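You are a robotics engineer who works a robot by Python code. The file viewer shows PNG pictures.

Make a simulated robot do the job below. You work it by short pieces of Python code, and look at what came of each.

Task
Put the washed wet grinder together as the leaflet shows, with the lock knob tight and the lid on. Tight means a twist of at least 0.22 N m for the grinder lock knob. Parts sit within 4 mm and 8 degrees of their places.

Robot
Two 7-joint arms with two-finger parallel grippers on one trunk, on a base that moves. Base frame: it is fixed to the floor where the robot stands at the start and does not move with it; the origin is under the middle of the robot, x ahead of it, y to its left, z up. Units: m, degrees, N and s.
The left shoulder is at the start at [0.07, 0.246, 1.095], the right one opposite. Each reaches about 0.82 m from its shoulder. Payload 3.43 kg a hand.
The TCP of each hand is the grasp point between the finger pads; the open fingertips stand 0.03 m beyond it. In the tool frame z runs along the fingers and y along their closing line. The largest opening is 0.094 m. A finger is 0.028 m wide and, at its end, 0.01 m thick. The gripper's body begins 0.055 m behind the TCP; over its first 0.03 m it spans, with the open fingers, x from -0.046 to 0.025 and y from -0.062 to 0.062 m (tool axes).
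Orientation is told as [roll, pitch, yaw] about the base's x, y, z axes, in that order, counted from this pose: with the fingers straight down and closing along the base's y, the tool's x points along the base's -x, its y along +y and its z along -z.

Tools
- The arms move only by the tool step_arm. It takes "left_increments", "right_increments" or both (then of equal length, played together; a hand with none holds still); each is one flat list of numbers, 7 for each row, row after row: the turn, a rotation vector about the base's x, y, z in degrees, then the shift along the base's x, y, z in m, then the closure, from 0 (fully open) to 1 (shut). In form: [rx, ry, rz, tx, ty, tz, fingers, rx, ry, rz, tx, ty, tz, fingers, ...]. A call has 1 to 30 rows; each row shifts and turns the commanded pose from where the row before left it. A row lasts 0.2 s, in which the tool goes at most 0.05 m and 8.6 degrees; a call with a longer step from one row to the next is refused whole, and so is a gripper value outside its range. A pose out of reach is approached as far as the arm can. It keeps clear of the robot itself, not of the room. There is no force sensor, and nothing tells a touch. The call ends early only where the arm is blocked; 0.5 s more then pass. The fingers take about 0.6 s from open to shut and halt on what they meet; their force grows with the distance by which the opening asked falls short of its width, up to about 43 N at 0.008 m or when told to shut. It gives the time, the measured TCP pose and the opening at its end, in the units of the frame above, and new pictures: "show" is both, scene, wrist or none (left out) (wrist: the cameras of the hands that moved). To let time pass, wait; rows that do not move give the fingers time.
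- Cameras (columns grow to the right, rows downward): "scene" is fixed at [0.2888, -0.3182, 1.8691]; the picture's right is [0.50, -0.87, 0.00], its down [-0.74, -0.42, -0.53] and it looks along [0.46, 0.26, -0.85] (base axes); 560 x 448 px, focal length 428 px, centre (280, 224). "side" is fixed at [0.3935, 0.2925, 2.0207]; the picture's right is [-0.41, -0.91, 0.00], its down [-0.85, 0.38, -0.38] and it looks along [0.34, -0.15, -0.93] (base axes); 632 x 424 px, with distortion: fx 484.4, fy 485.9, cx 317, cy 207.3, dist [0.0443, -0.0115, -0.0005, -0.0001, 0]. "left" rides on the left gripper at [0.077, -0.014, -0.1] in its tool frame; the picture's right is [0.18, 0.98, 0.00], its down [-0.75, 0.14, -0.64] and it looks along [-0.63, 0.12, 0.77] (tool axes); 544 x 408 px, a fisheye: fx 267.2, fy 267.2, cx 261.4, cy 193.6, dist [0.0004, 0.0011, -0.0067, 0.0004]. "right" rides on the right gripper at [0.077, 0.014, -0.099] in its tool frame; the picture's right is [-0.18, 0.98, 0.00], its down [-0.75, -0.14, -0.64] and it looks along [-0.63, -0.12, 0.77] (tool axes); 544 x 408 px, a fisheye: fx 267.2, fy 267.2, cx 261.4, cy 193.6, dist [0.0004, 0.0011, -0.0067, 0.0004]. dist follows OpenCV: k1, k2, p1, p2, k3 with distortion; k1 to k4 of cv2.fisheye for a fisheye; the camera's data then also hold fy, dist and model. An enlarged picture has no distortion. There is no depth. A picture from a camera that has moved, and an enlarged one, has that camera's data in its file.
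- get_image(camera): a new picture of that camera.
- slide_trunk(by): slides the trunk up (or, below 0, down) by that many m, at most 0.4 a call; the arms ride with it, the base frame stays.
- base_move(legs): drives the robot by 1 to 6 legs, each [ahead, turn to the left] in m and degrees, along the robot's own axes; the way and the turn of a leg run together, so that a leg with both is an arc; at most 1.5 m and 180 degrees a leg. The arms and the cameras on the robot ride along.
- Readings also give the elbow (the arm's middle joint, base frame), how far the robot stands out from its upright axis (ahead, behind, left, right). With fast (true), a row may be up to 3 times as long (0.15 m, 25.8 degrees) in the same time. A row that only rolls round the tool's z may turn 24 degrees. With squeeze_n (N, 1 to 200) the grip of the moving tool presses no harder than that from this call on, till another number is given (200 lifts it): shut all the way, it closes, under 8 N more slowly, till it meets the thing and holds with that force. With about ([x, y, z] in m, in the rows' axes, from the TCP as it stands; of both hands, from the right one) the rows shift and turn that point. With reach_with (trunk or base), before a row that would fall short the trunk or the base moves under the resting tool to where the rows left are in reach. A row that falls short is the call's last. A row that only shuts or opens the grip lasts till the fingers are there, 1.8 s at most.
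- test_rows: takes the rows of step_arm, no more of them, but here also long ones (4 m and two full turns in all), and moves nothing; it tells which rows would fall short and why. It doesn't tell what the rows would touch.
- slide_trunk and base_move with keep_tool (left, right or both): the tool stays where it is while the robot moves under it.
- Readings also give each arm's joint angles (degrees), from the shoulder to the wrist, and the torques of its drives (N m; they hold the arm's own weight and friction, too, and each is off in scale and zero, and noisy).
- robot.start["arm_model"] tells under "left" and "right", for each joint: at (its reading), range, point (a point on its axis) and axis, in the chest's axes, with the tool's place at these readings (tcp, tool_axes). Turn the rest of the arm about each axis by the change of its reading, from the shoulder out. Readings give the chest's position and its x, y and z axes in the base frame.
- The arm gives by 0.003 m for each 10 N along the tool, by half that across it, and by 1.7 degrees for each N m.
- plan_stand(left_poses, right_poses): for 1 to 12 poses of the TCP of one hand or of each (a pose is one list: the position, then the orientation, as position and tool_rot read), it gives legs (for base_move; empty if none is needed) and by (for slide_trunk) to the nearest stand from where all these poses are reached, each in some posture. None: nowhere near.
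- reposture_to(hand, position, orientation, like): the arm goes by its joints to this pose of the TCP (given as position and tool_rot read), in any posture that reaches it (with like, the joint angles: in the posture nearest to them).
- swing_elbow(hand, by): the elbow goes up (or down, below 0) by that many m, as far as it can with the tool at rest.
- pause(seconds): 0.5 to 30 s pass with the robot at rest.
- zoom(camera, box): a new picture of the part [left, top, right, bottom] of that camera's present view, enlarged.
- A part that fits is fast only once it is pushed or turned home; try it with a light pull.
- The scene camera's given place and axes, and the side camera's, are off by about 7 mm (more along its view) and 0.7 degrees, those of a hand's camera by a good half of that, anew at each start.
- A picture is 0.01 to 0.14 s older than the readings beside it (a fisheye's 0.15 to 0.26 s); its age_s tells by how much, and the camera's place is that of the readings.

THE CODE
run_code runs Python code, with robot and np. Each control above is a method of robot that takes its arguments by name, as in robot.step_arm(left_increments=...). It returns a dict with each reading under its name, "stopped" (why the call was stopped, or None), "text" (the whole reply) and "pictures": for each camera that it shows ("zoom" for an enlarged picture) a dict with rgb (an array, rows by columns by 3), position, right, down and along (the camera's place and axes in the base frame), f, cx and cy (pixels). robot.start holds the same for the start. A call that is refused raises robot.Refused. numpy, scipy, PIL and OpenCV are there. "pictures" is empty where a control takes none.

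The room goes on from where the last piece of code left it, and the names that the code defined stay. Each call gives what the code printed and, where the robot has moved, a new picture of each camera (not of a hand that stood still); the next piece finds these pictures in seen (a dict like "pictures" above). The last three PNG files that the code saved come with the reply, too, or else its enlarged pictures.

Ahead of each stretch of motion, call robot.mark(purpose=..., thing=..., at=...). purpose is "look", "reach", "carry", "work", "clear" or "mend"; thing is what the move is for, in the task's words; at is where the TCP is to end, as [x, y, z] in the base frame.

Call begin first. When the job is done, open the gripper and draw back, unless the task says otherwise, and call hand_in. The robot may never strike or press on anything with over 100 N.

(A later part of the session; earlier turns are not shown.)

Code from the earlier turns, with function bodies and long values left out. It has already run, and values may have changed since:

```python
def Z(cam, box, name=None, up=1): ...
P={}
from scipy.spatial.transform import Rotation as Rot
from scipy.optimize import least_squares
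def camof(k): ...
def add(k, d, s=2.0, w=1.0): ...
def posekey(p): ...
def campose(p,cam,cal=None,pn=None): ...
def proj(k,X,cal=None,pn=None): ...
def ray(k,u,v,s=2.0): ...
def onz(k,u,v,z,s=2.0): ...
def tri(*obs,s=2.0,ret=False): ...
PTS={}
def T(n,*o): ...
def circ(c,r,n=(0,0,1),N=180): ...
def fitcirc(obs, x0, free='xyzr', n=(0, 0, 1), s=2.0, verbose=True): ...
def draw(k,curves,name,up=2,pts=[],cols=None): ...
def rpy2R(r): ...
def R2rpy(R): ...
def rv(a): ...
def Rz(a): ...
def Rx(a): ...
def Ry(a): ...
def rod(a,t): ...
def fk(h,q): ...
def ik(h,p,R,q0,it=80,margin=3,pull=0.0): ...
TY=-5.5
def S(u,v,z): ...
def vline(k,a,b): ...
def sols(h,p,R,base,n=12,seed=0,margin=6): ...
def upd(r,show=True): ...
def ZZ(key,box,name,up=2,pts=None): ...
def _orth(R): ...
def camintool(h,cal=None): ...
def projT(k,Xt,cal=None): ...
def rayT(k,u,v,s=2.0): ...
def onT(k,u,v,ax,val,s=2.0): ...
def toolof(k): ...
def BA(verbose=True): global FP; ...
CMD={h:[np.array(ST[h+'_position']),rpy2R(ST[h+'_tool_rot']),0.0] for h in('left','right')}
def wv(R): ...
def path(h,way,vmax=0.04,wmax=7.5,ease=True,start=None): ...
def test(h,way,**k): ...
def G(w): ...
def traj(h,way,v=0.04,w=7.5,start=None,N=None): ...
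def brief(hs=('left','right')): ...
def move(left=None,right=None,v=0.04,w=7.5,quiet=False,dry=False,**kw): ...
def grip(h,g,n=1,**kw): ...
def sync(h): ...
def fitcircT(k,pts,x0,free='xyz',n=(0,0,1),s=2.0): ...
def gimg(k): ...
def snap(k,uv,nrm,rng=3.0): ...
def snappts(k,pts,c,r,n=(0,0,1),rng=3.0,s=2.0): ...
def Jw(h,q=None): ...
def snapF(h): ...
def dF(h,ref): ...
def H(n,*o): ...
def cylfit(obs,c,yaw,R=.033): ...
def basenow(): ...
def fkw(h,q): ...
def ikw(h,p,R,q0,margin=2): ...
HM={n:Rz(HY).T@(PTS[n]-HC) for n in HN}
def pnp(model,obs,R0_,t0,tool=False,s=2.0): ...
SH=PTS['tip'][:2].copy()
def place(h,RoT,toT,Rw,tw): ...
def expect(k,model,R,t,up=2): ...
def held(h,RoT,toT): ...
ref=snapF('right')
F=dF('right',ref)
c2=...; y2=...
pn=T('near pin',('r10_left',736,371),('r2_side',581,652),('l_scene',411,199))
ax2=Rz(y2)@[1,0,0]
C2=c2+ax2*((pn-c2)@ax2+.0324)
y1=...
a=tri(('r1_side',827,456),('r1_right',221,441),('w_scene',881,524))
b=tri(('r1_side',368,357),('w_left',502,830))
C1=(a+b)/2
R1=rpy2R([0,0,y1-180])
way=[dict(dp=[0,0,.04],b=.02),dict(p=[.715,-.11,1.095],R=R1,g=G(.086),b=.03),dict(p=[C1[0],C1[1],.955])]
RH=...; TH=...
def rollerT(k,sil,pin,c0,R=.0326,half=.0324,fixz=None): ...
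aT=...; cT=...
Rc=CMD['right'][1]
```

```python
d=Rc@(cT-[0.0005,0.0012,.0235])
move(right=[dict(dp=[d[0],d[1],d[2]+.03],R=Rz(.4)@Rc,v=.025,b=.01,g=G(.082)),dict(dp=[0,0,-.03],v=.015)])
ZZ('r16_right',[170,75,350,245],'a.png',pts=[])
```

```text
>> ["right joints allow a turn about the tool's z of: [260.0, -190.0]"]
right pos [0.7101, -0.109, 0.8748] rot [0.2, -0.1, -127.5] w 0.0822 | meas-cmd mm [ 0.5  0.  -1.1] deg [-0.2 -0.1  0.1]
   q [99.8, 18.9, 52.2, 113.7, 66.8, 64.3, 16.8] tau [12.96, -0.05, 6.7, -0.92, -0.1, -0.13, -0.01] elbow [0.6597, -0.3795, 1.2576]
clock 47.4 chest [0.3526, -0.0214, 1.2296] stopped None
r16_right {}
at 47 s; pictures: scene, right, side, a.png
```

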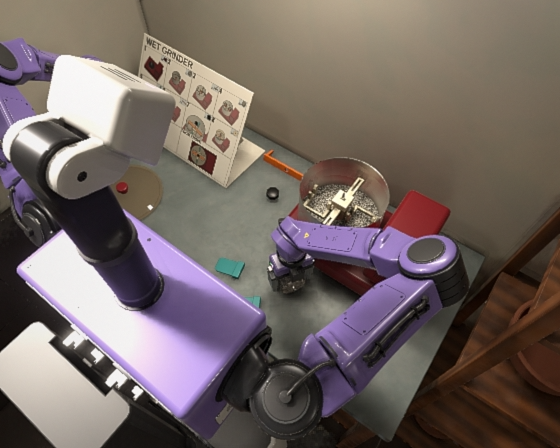

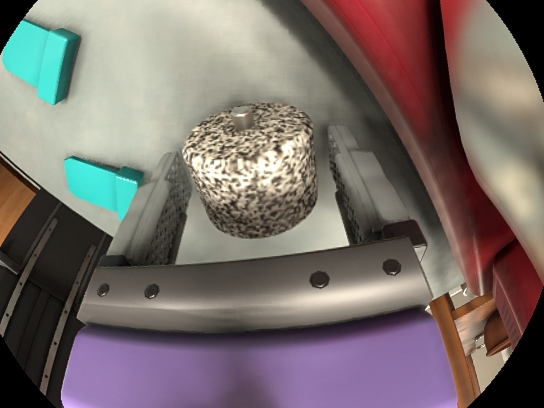

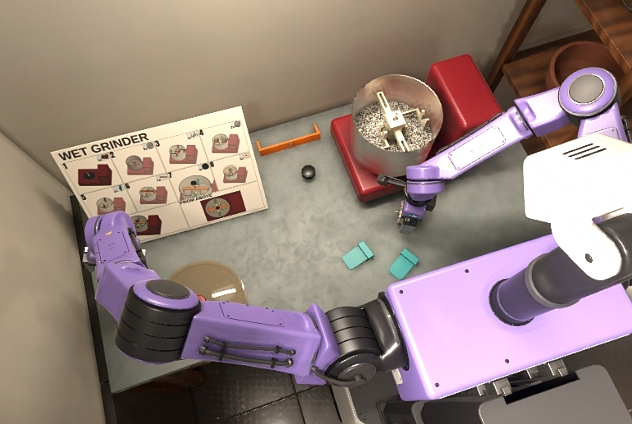

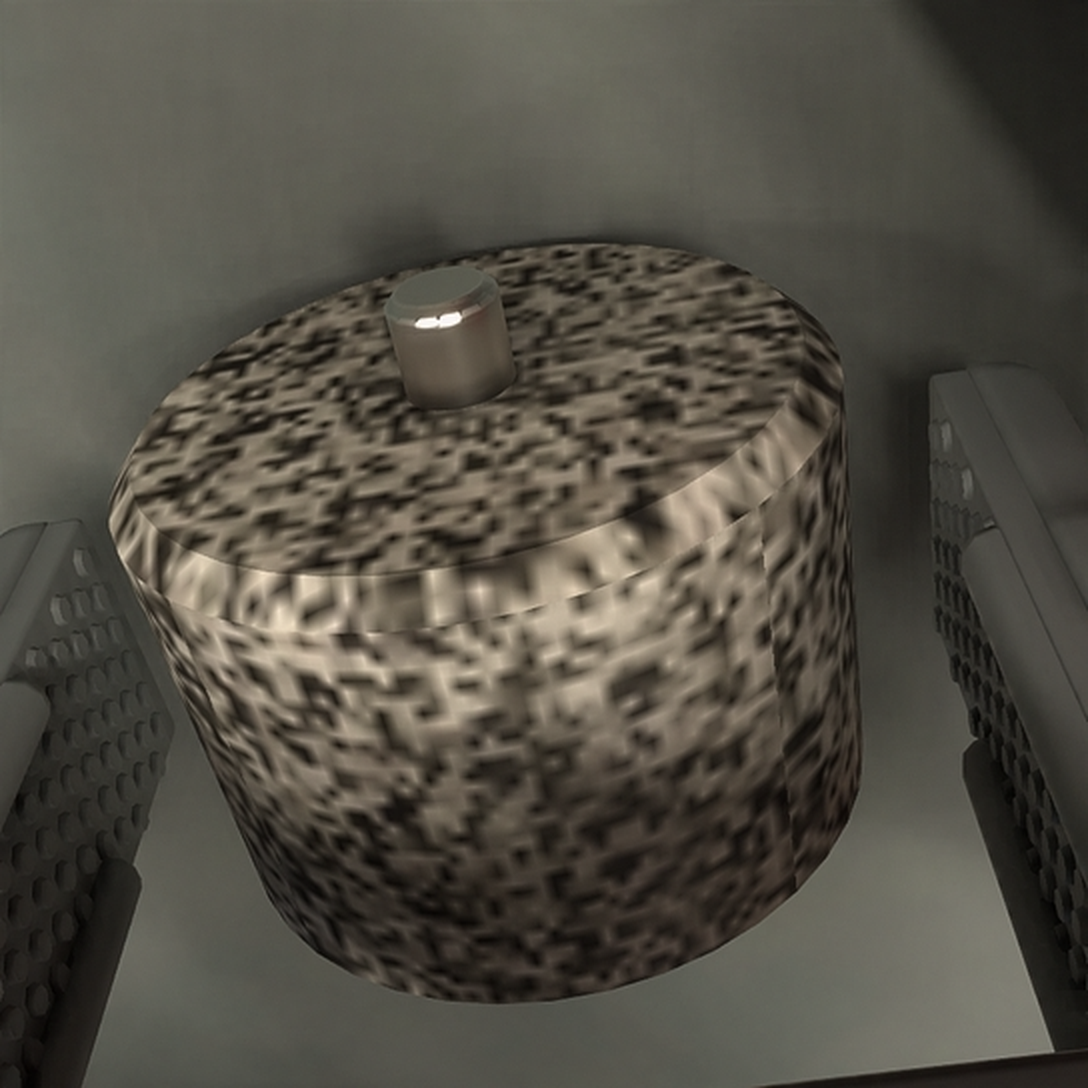

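```python
cT,aT=rollerT('r16_right',[(115,548),(265,890),(845,390),(861,770)],(440,287),[0,0,.023])
if abs(cT[1])<.003 and .020<cT[2]<.0255:
    grip('right',1.0)
    robot.mark(purpose='carry',thing='stone roller',at=[0.894,-0.201,0.981])
    move(right=[dict(dp=[-.003,0,.03],v=.015)])
    ZZ('r17_right',[170,75,350,245],'a.png',pts=[])
```

```text
roller in tool [ 0.0009 -0.0003  0.0222] pitch,yaw [0.38 0.62] res [ 0.12 -0.1   0.05 -0.07 -0.03  0.01  0.11]
right pos [0.71, -0.109, 0.8748] rot [0.0, 0.0, -127.5] w 0.0654 | meas-cmd mm [ 0.4  0.  -1.1] deg [ 0.  -0.   0.1]
   q [99.7, 19.0, 52.3, 113.6, 67.0, 64.2, 16.7] tau [13.53, -0.28, 7.09, -0.64, -0.05, -0.13, -0.04] elbow [0.6597, -0.3795, 1.2576]
clock 48.4 chest [0.3525, -0.0215, 1.2296] stopped None
>> ["right joints allow a turn about the tool's z of: [250.0, -190.0]"]
right pos [0.7053, -0.1108, 0.9048] rot [-0.1, 0.0, -127.5] w 0.0654 | meas-cmd mm [-1.3 -1.8 -1.1] deg [0.1 0.1 0.1]
   q [103.6, 21.0, 54.1, 117.2, 69.4, 66.8, 15.5] tau [14.52, 0.13, 8.36, -1.03, 0.02, -0.04, -0.03] elbow [0.6555, -0.3857, 1.2781]
clock 49.6 chest [0.353, -0.0216, 1.2296] stopped None
r17_right {}
at 50 s; pictures: scene, right, side, a.png
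```

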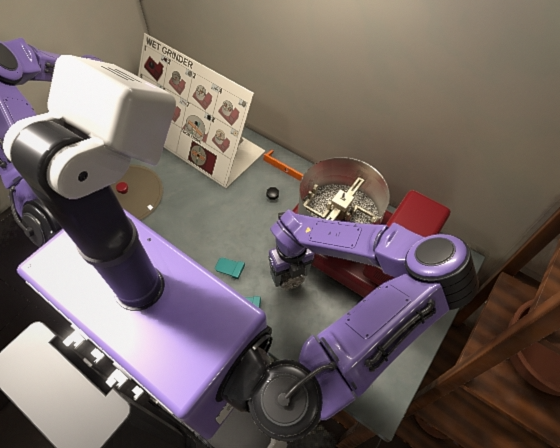

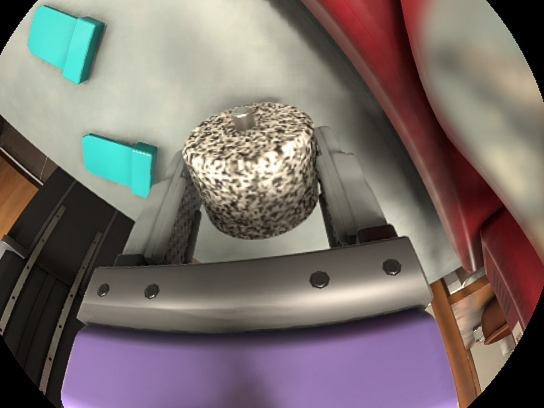

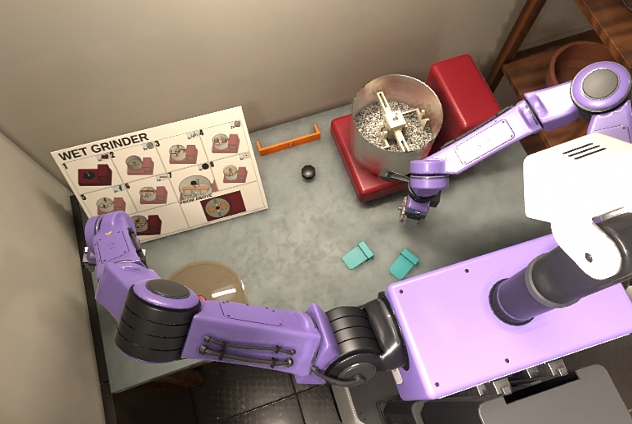

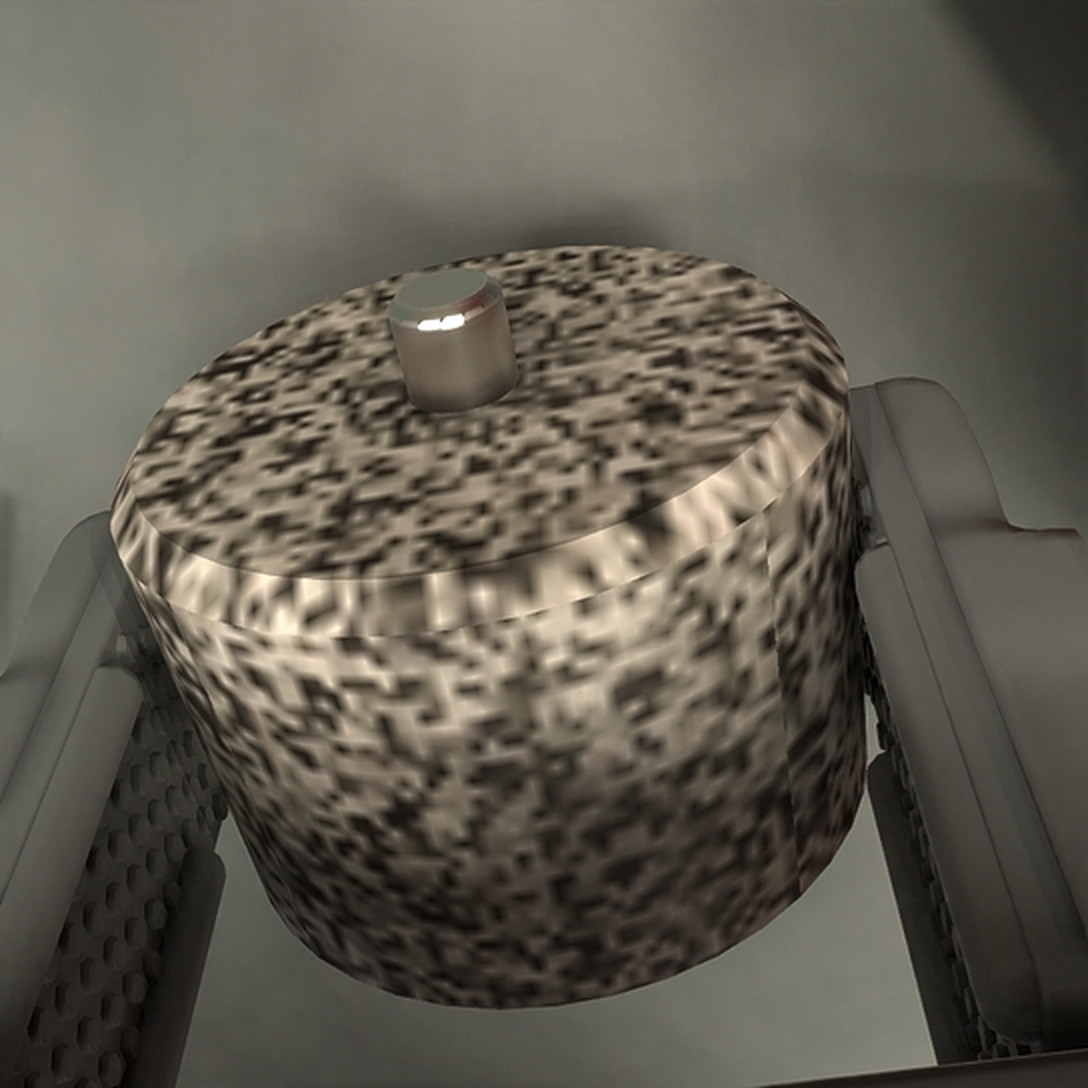

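```python
cT1,aT1=rollerT('r17_right',[(117,548),(268,893),(849,392),(866,770)],(444,289),[0,0,.023],R=.033)
RHy=Rz(wv(RH)[2]); TH=np.r_[(TH[:2]+SH)/2,1.003]
def Hp(u,v,z): return np.r_[(TH+RHy@[u,v,0])[:2],z]
Rg=rpy2R([0,0,wv(RH)[2]-90])
pg=Hp(0,-.056,1.022)-Rg@cT1+[.001,.0004,0]; print(pg)
way=[dict(p=[.705,-.115,1.115],b=.04),dict(p=np.r_[pg[:2],1.115],R=Rg,b=.02),dict(p=pg,v=.025)]
if move(right=way,dry=True): move(right=way,v=.035)
ZZ('r18_right',[150,10,360,230],'a.png',pts=['tip'])
P['r18_side']=Z('side',[365,85,450,165],'b.png',2)
P['r18_scene']=Z('scene',[315,165,400,245],'c.png',2)
```

```text
roller in tool [ 0.0002 -0.0001  0.0232] pitch,yaw [0.26 0.53] res [ 0.12 -0.07 -0.01 -0.04 -0.06  0.01  0.08]
[ 0.8947 -0.2008  1.0452]
15 rows: every row is in reach
>> ["right joints allow a turn about the tool's z of: [240.0, -100.0]"]
right pos [0.8929, -0.2026, 1.0422] rot [0.0, -0.3, -95.5] w 0.0654 | meas-cmd mm [-1.8 -1.8 -3. ] deg [-0.3  0.   0.1]
   q [112.4, 24.8, 59.3, 83.5, 87.9, 86.9, -66.8] tau [19.68, 0.26, 8.94, -4.33, 0.02, -0.02, 0.0] elbow [0.6401, -0.4031, 1.3207]
clock 53.5 chest [0.353, -0.0216, 1.2296] stopped None
r18_right {'tip': (446, 389)}
at 53 s; pictures: scene, right, side, a.png, b.png, c.png
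```

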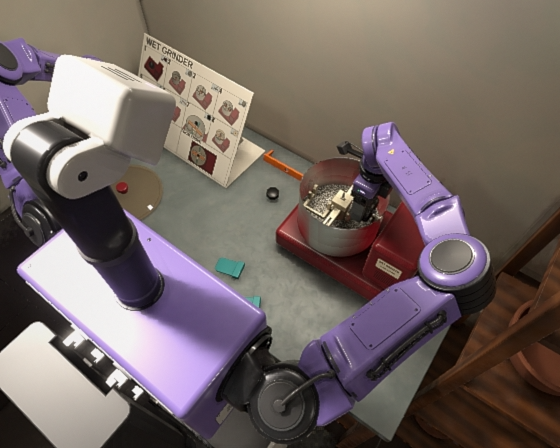

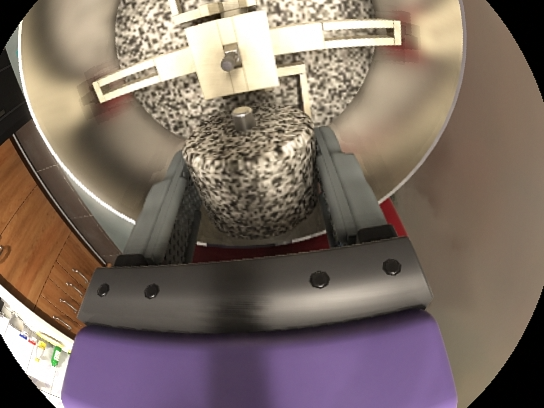

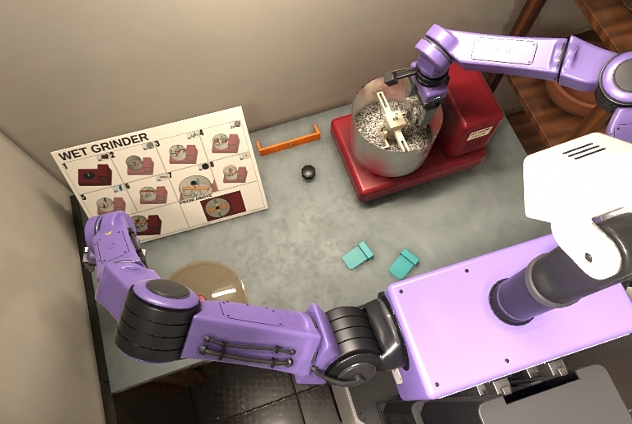

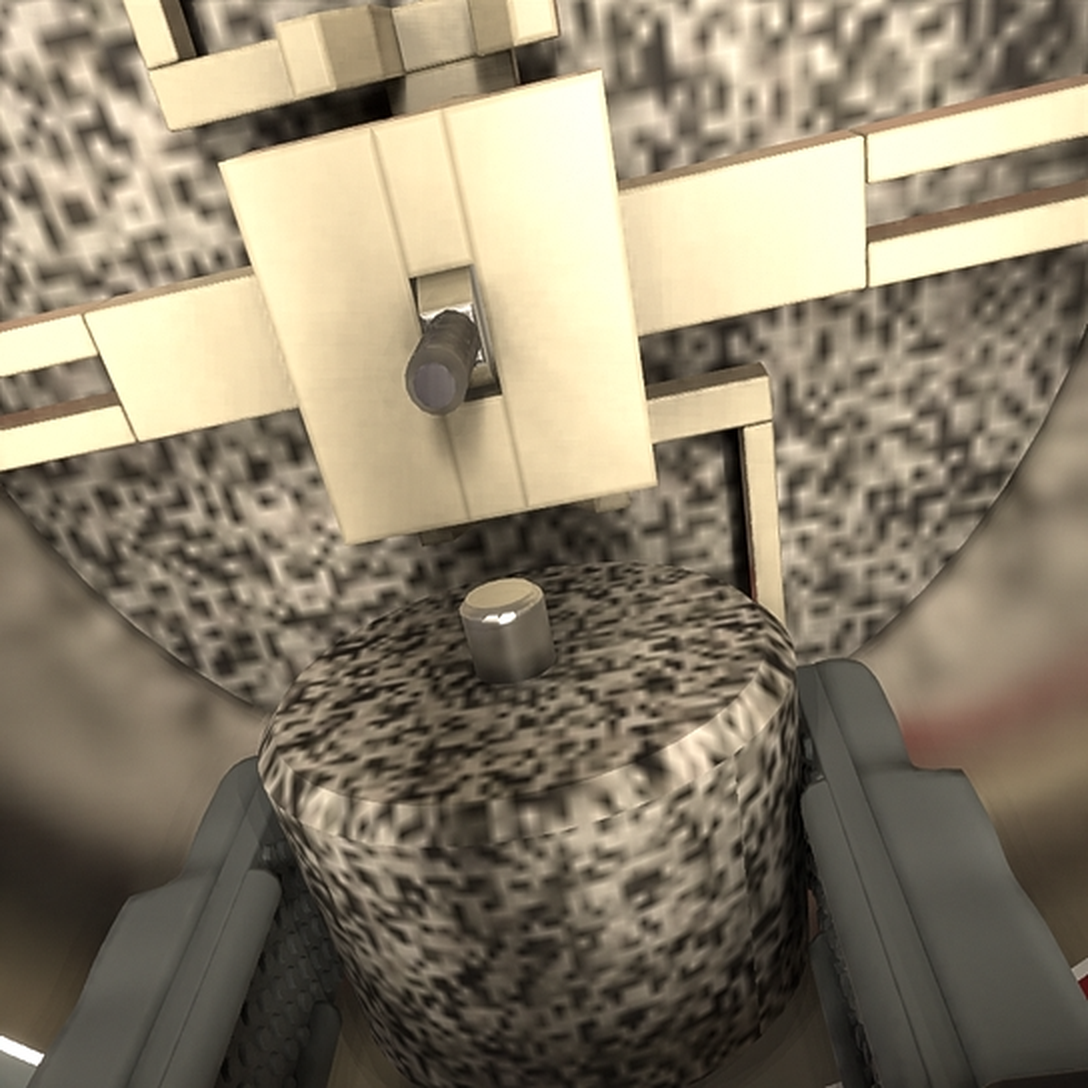

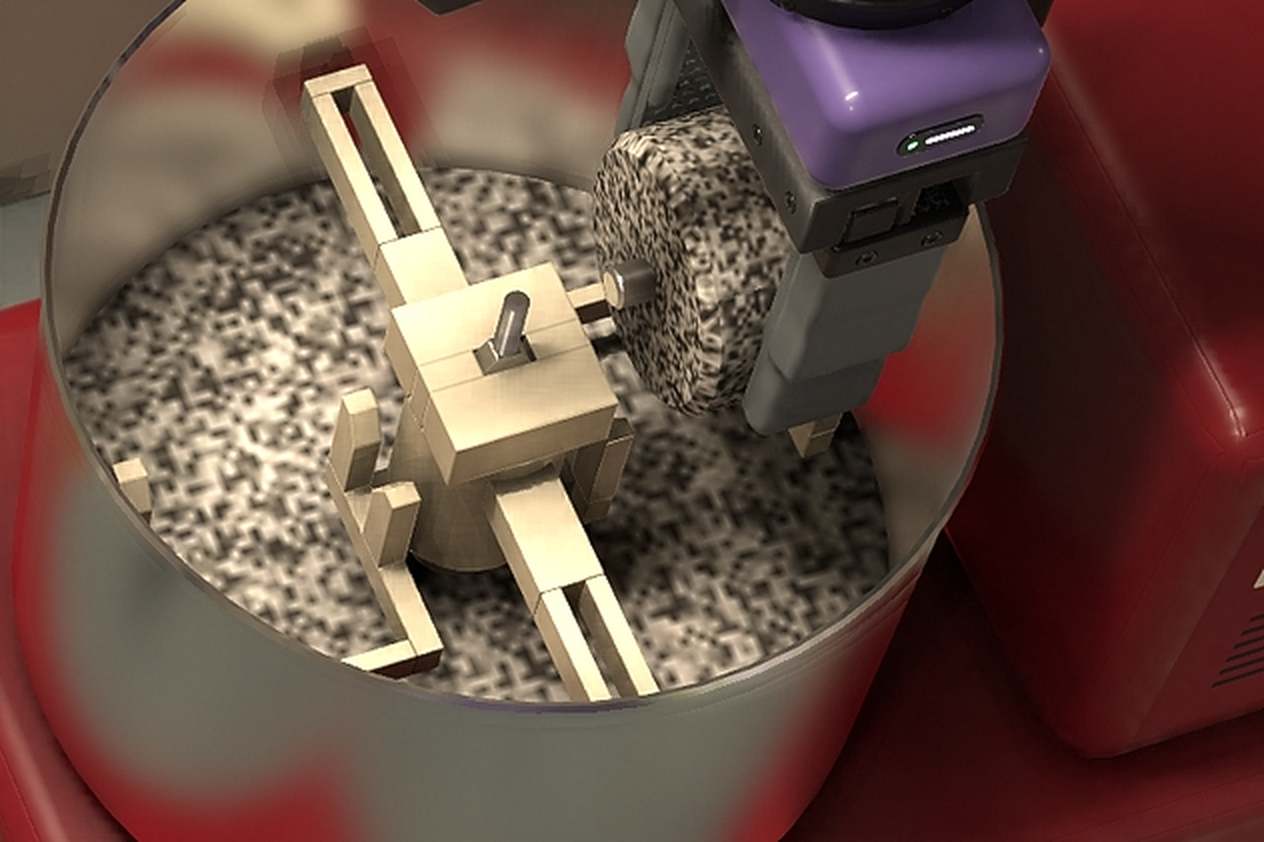

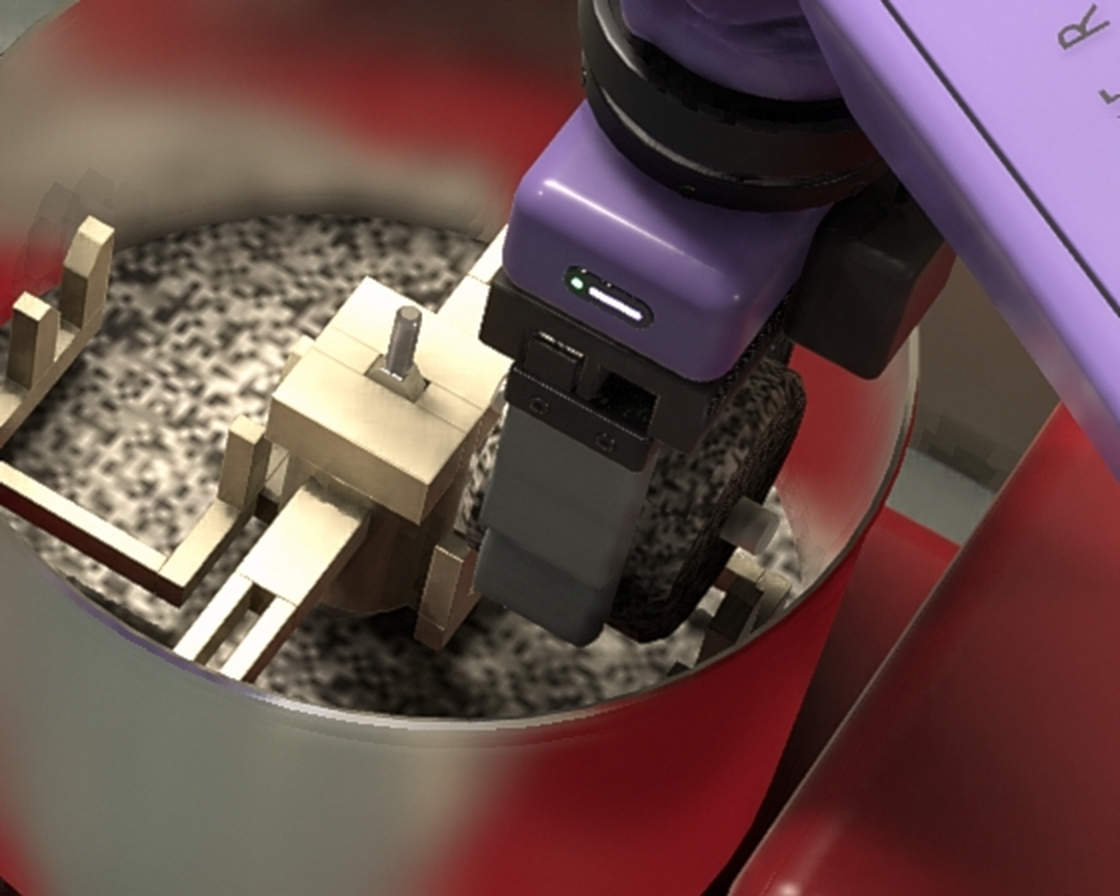

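```python
add('h15_side',dict(gFL=(535,349),gFR=(652,315),gNL=(581,451),gNR=(697,417),gaFL=(474,185),gaFR=(518,173)))
add('h15_scene',dict(gFL=(531,318),gFR=(641,378),gNR=(576,463),gNL=(462,400),gaFL=(680,218),gaFR=(721,240)))
add('r18_side',dict(gFL=(391,309),gFR=(551,263),gNL=(454,451),gNR=(617,404),gsFL=(378,246),gsFR=(441,227),gsNL=(540,593),gsNR=(604,574)))
add('r18_scene',dict(gFL=(367,276),gNL=(272,396),gNR=(428,487),gsNL=(236,573),gsNR=(296,605)))
add('r18_right',dict(gFL=(602,71),gNL=(220,162),gNR=(346,545),gFR=(657,484),tip=(433,384),gsFL=(864,135),gsFR=(867,287),gsNL=(83,315),gsNR=(138,441)),w=.5)
BA(verbose=['tip','gFL','gNR'])
GC=np.mean([PTS[n] for n in('gFL','gFR','gNL','gNR')],0); d=PTS['gsFL']+PTS['gsFR']-PTS['gsNL']-PTS['gsNR']; GY=np.degrees(np.arctan2(d[1],d[0])); print(GC,GY)
TH=GC.copy(); RHy=Rz(GY)
def inH(X): return np.round(1000*RHy.T@(X-TH),1)
Rt,pt=toolof('r18_right'); print('tool',pt,R2rpy(Rt),'cmd',CMD['right'][0])
cT1b,_=rollerT('r18_right',[(263,780),(372,1060),(797,668),(812,930)],(501,596),[0,0,.023],R=.033)
print('roller',inH(pt+Rt@cT1b),inH(pt+Rt@cT1))
print('inner pin',inH(tri(('r18_right',501,596),('r18_side',614,289))))
print('outer pin',inH(onz('r18_scene',768,534,(pt+Rt@cT1)[2])))
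```

```text
scene [-2.8  0.5  8. ] [ 0.21  0.11 -0.56]  sd [1.5 1.6 1.1] [0.09 0.08 0.06]
side [-2.2  0.9  0.3] [-0.24  0.24  0.12]  sd [1.8 2.  1.2] [0.1  0.08 0.06]
left [-2.3 -4.  -6.9] [ 0.26  0.1  -0.18]  sd [0.3 0.4 0.7] [0.11 0.09 0.06]
right [ 3.5 -3.9  2. ] [-0.03  0.11 -0.13]  sd [0.2 0.3 0.6] [0.08 0.08 0.06]
finger [0.0007 0.0136 0.0299] res 1.2
gFL [ 0.9207 -0.1275  1.003 ] [0.5 0.4 0.9] max err 0.4 []
gNR [ 0.8769 -0.1635  1.0028] [0.5 0.4 0.8] max err 2.0 []
tip [ 0.8989 -0.1448  1.0275] [0.4 0.4 0.7] max err 0.5 []
[ 0.8988 -0.1454  1.003 ] -5.4216609150652095
tool [ 0.8936 -0.2015  1.0426] [ -0.0091  -0.1654 -95.5884] cmd [ 0.8947 -0.2008  1.0452]
roller in tool [ 0.0004 -0.0001  0.0214] pitch,yaw [-1.38  0.88] res [-0.38  0.31 -0.23  0.29  0.12 -0.03 -0.41]
roller [ -0.  -56.   18.2] [ -0.  -56.1  16.3]
inner pin [  0.1 -24.6  15.3]
outer pin [  0.5 -88.4  16.3]
at 53 s; pictures: none, as the robot has not moved
```

```python
ref=snapF('right')
move(right=[dict(dp=[0,0.0002,-.03],v=.015),dict(dp=[0,0,-.0335],v=.008)]); dF('right',ref)
P['r19_side']=Z('side',[365,85,450,165],'a.png',2)
ZZ('r19_right',[150,10,360,230],'b.png',up=1,pts=['tip'])
```

```text
>> ["right joints allow a turn about the tool's z of: [240.0, -100.0]"]
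right pos [0.8949, -0.2007, 0.9808] rot [0.0, -0.2, -95.5] w 0.0654 | meas-cmd mm [ 0.2 -0.1 -0.9] deg [-0.2  0.   0.1]
   q [105.5, 23.7, 58.1, 82.1, 85.9, 80.2, -63.3] tau [18.33, -0.43, 8.6, -3.87, 0.04, -0.12, -0.07] elbow [0.6482, -0.3993, 1.2909]
clock 55.4 chest [0.3527, -0.0217, 1.2297] stopped None
   dtau [-1.35 -0.69 -0.34  0.46  0.02 -0.1  -0.07] ext force change [-0.4 -1.   2.6]
r19_right {'tip': (162, 346)}
at 55 s; pictures: scene, right, side, a.png, b.png
```

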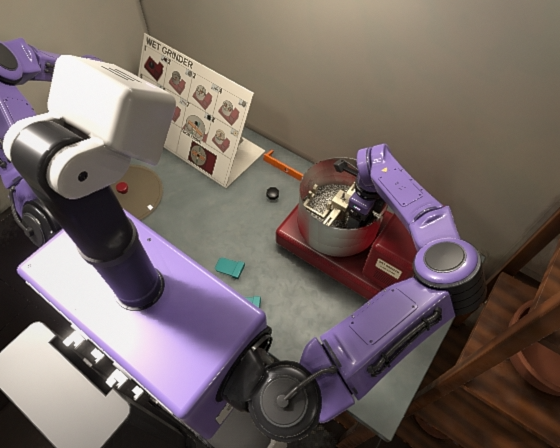

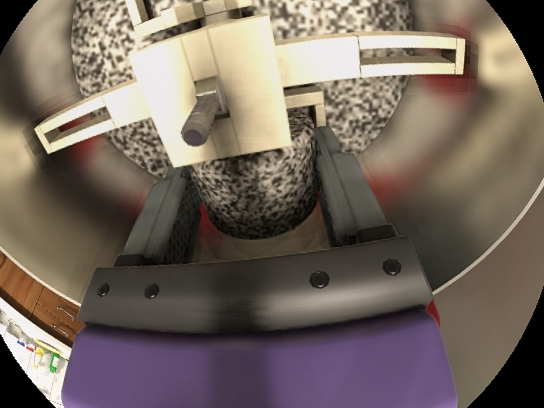

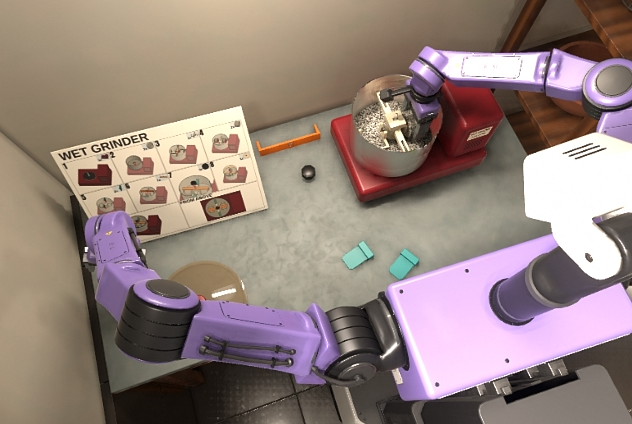

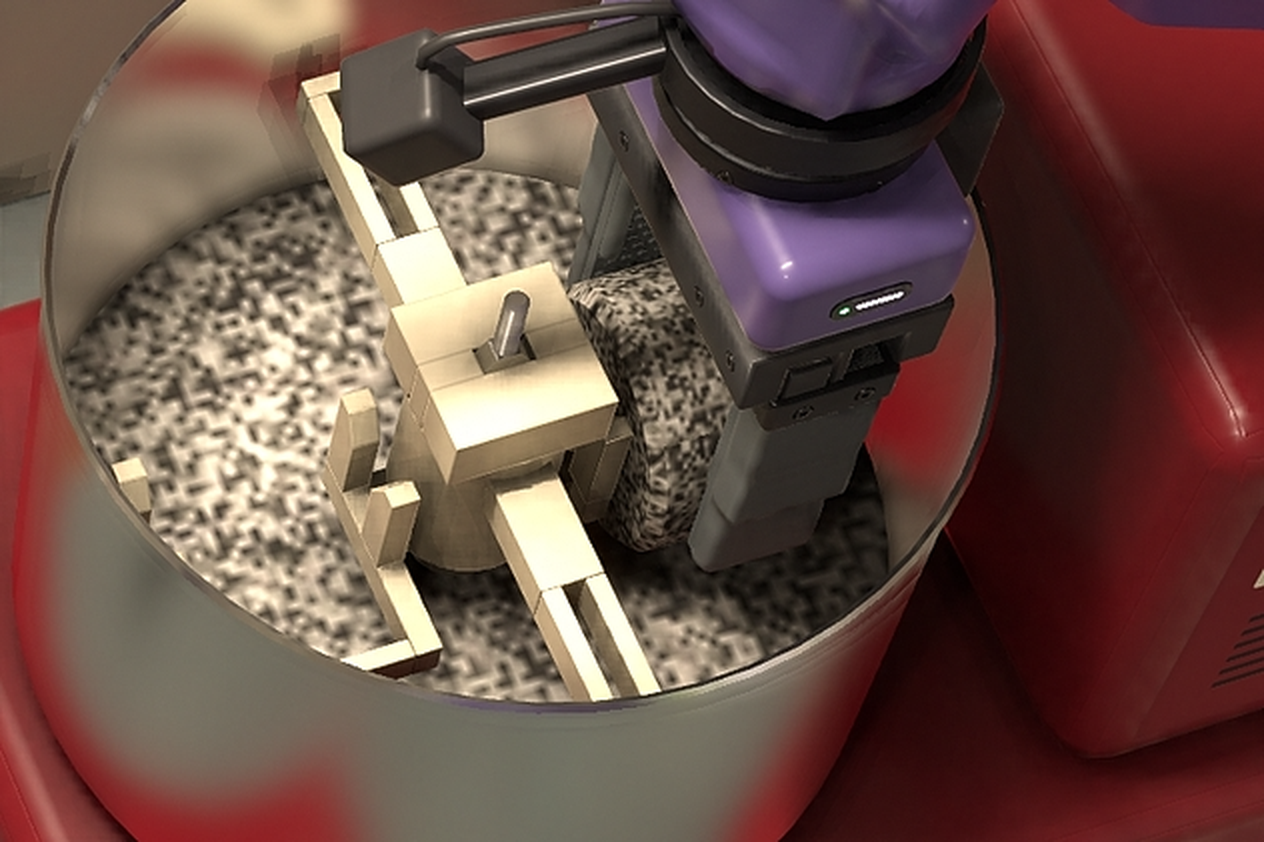

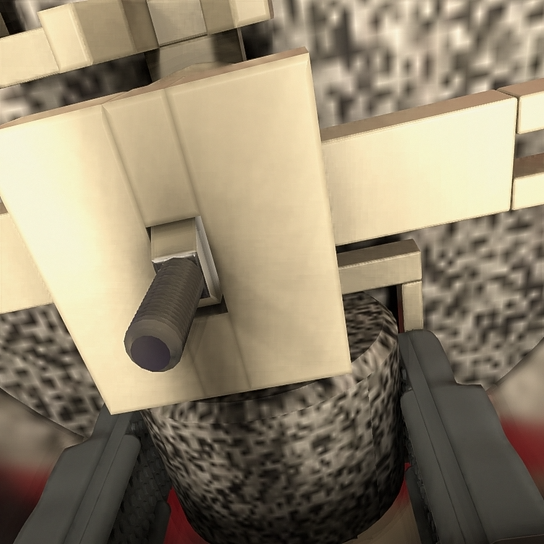

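```python
robot.mark(purpose='clear',thing='stone roller',at=[0.68,-0.14,1.14])
RB=rpy2R([0,0,GY-180])
way=[dict(dp=[0,0,.001],g=G(.077),n=2),dict(dp=[0,0,.06],v=.025),dict(dp=[0,0,.07],b=.03),dict(p=[.68,-.14,1.14],R=RB,g=G(.034),w=8.4)]
if move(right=way,dry=True): move(right=way)
ZZ('r20_left',[190,45,330,175],'a.png',pts=['lfBL'])
P['r20_side']=Z('side',[345,68,450,180],'b.png',2)
```

```text
18 rows: every row is in reach
>> ["right joints allow a turn about the tool's z of: [120.0, -220.0]"]
right pos [0.679, -0.1413, 1.1375] rot [-0.1, 0.2, 174.4] w 0.0343 | meas-cmd mm [-1.  -1.3 -2.5] deg [ 0.1 -0.2 -0.2]
   q [132.2, 38.2, 69.8, 128.0, 93.1, 92.1, 51.9] tau [10.13, -0.26, 6.47, -4.75, -0.03, -0.04, -0.05] elbow [0.5619, -0.4537, 1.3887]
clock 59.9 chest [0.3524, -0.0215, 1.2298] stopped None
r20_left {'lfBL': (657, 920)}
at 60 s; pictures: scene, right, side, a.png, b.png
```

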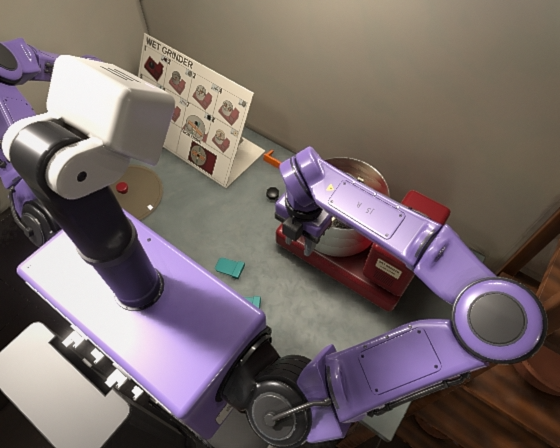

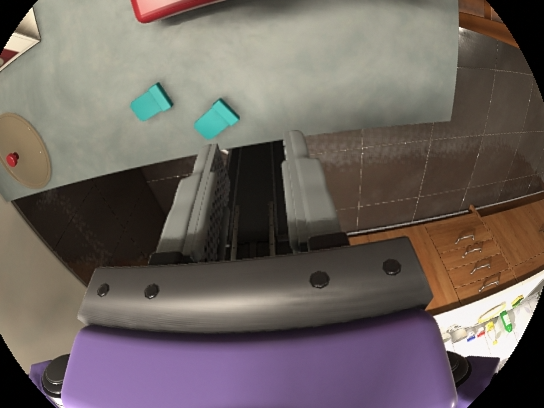

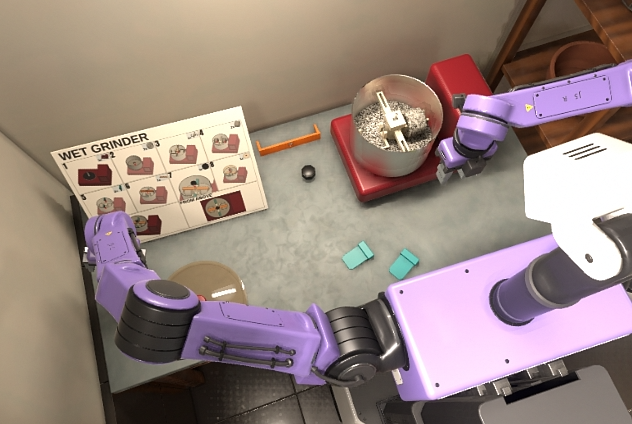

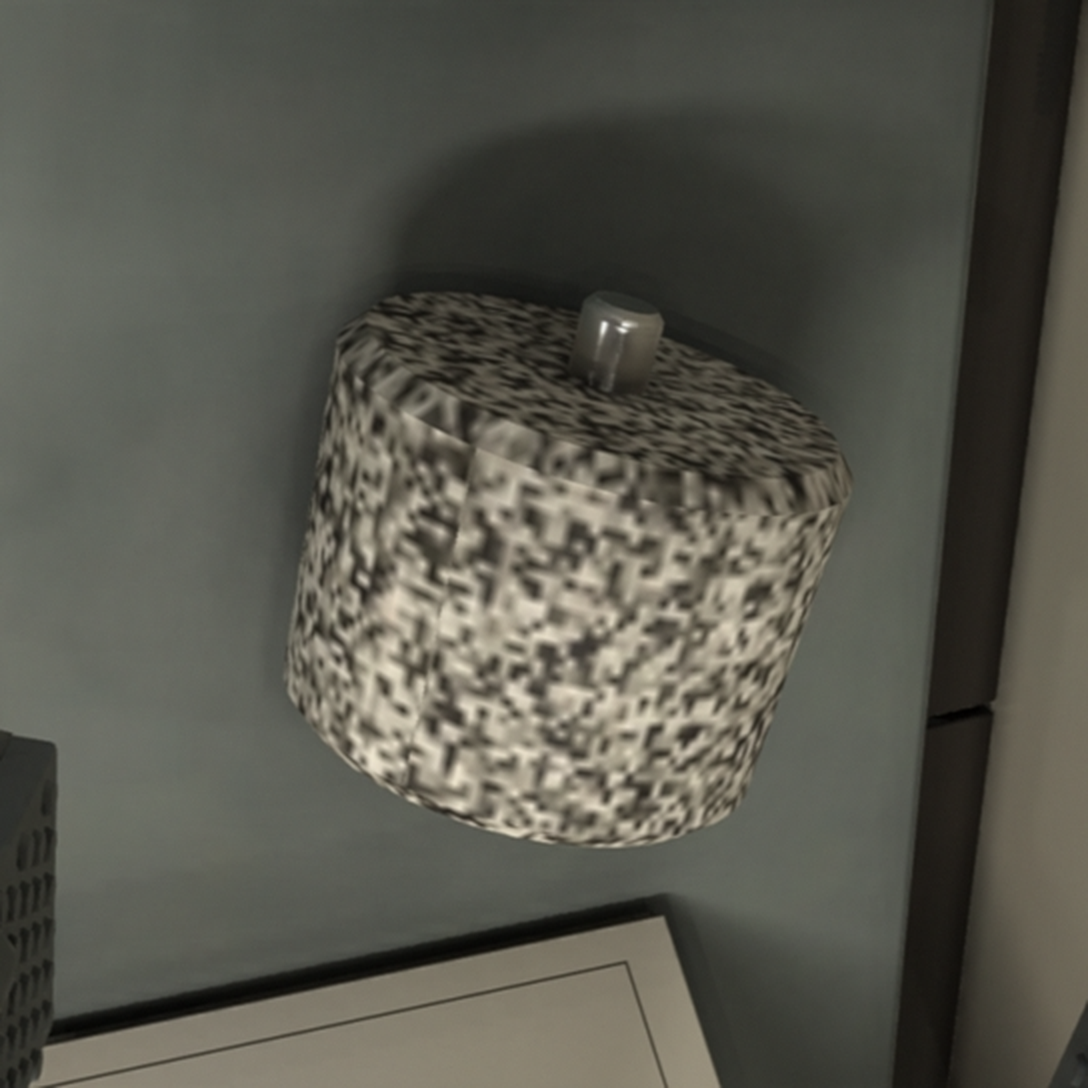

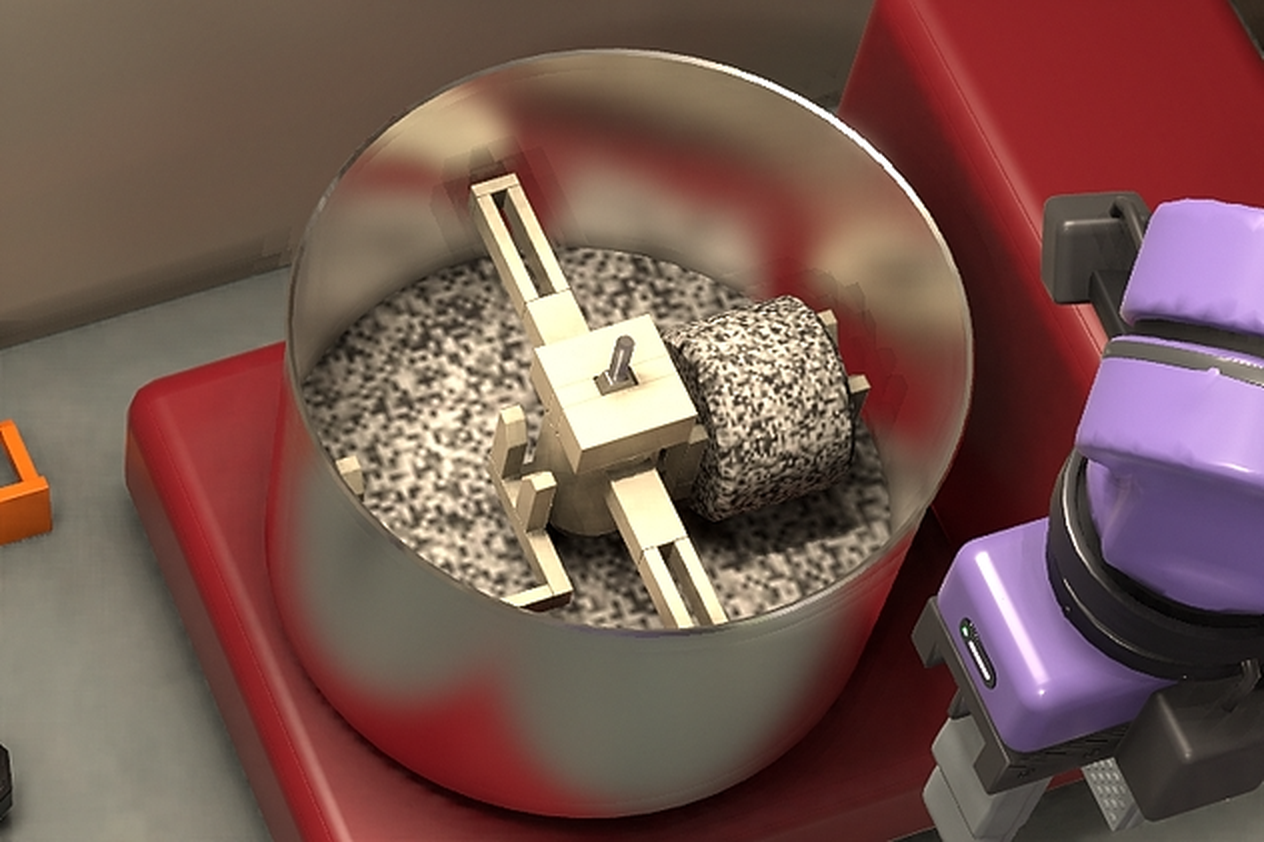

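```python
Rc=CMD['left'][1]; pc=CMD['left'][0]
zf=(Rc.T@(np.r_[C2[:2],.8517]-pc-[0,0,.001]))[2]
cT,aT=rollerT('r20_left',[(335,360),(287,670),(848,505),(745,795)],(627,305),[0,0,.13],R=.033,fixz=zf)
cw=pc+Rc@cT; yw=np.degrees(np.arctan2(*(-Rc@aT)[[1,0]])); print(cw,yw,C2)
cw=(cw+np.r_[C2[:2],.8517])/2; yw=-22.3
ax2=Rz(yw)@[1,0,0]; R2=rv(ax2*18)@rpy2R([0,0,yw])
pg=cw-R2[:,2]*.0232; print(pg)
for sy in(1,-1): print('finger tip outer',pg+R2@[0,sy*.052,.03],'palm corner',pg+R2@[-.025,sy*.062,-.055])
robot.mark(purpose='reach',thing='second stone roller',at=[float(a) for a in pg])
way=[dict(p=pg-R2[:,2]*.04,R=R2,g=G(.083),v=.03,b=.01),dict(p=pg,v=.015)]
if move(left=way,dry=True): move(left=way)
ZZ('r21_left',[180,75,360,245],'a.png',pts=[])
```

```text
roller in tool [-0.0029 -0.0006  0.1319] pitch,yaw [0.29 3.12] res [-0.13 -0.34 -0.13 -0.35 -0.   -0.    0.09  0.45]
[0.8567 0.6135 0.8495] -23.375526368772963 [0.8548 0.6131 0.8511]
[0.853  0.6067 0.8727]
finger tip outer [0.8753 0.661  0.8602] palm corner [0.8921 0.636  0.9441]
finger tip outer [0.8378 0.5695 0.8281] palm corner [0.8473 0.5269 0.9058]
6 rows: every row is in reach
>> ["left joints allow a turn about the tool's z of: [170.0, -250.0]"]
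left pos [0.8539, 0.606, 0.8722] rot [17.9, -0.2, -22.3] w 0.0829 | meas-cmd mm [ 0.9 -0.7 -0.5] deg [-0.2 -0.1 -0. ]
   q [125.7, 62.1, -4.4, 73.1, -56.5, -38.6, -11.2] tau [13.46, -11.58, 3.86, -6.7, -0.04, -0.14, -0.28] elbow [0.6066, 0.4565, 1.2849]
clock 62.0 chest [0.3526, -0.0213, 1.2297] stopped None
r21_left {}
at 62 s; pictures: scene, left, side, a.png
```

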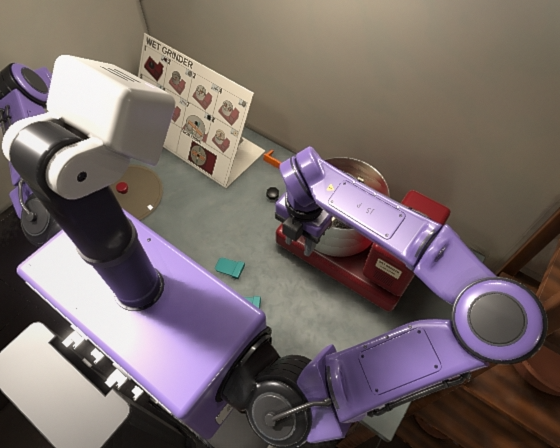

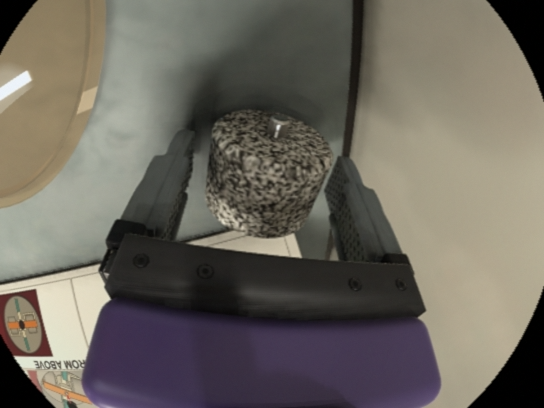

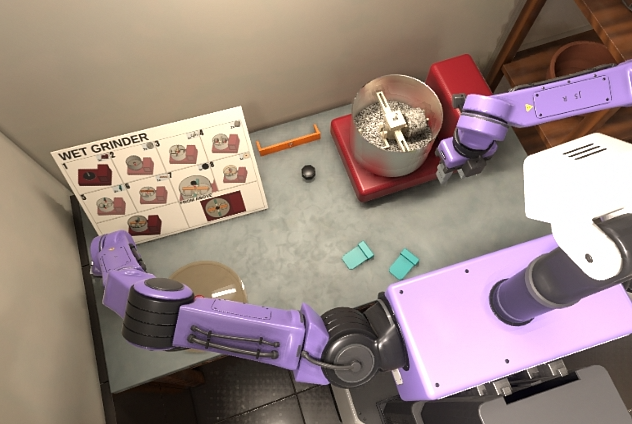

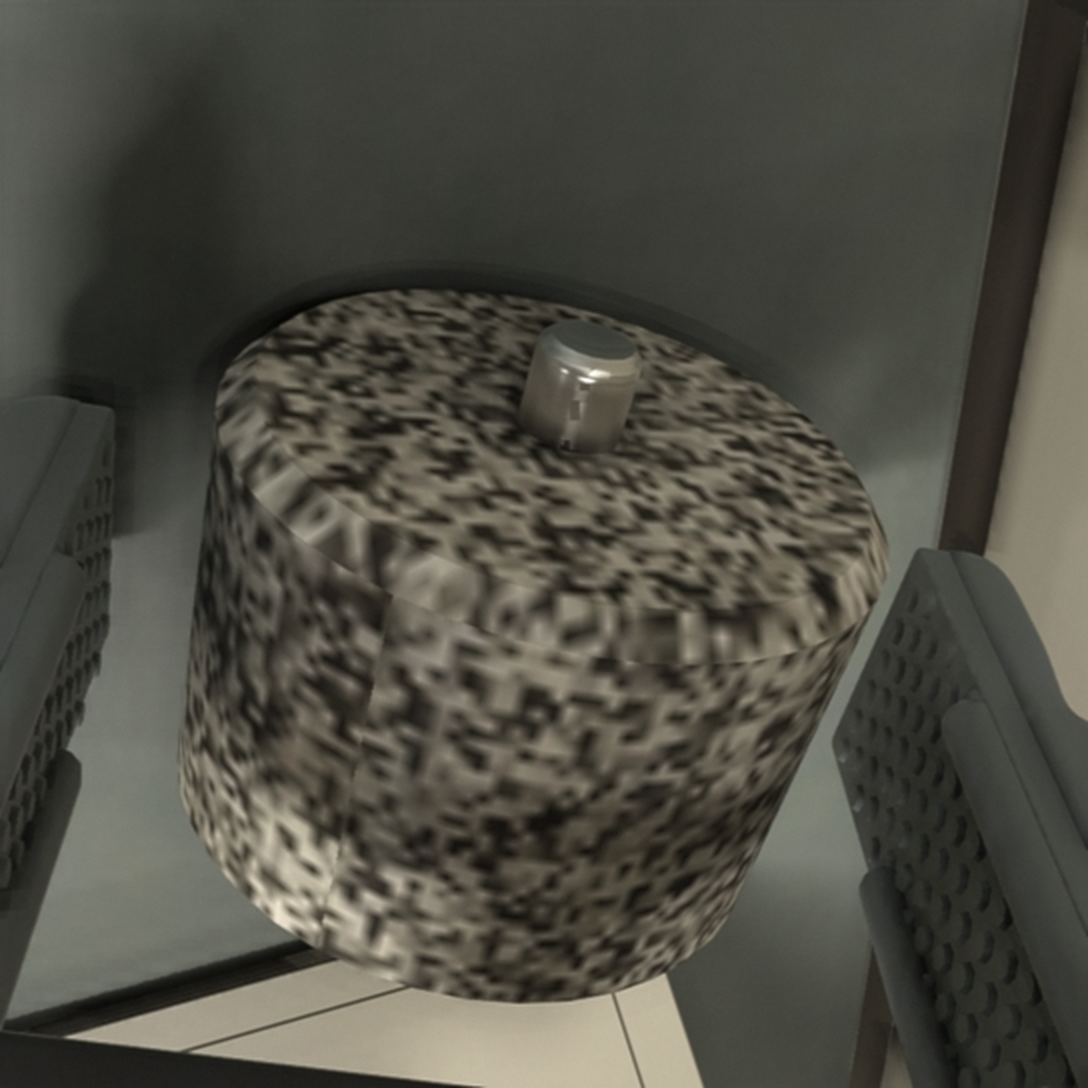

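```python
cT,aT=rollerT('r21_left',[(215,430),(179,760),(878,595),(728,905)],(591,340),[0,0,.023],R=.033)
if abs(cT[1])<.003 and .020<cT[2]<.0255:
    grip('left',1.0)
    robot.mark(purpose='carry',thing='second stone roller',at=[0.904,-0.09,0.981])
    move(left=[dict(dp=-R2[:,2]*.035,v=.015)])
    ZZ('r22_left',[180,75,360,245],'a.png',pts=[])
```

```text
roller in tool [-0.0009  0.001   0.025 ] pitch,yaw [0.4  1.65] res [-0.05 -0.05  0.23 -0.13  0.14  0.04  0.12]
left pos [0.8541, 0.6059, 0.8724] rot [18.1, -0.3, -22.3] w 0.0657 | meas-cmd mm [ 1.1 -0.8 -0.3] deg [-0.  -0.3  0. ]
   q [125.9, 61.9, -4.7, 73.2, -56.8, -38.3, -11.0] tau [13.34, -11.33, 3.19, -5.13, 0.02, -0.33, -0.26] elbow [0.6049, 0.4523, 1.2862]
clock 62.9 chest [0.3527, -0.0215, 1.2298] stopped None
>> ["left joints allow a turn about the tool's z of: [170.0, -250.0]"]
left pos [0.8485, 0.5999, 0.9071] rot [17.9, -0.2, -22.3] w 0.0657 | meas-cmd mm [-0.4  3.2  1.2] deg [-0.2 -0.1 -0. ]
   q [138.6, 60.8, -13.1, 79.5, -57.7, -41.4, -8.5] tau [15.01, -18.0, 5.55, -8.03, -0.17, -0.11, -0.29] elbow [0.5927, 0.4572, 1.3113]
clock 63.9 chest [0.3523, -0.0192, 1.2292] stopped None
r22_left {}
at 64 s; pictures: scene, left, side, a.png
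```

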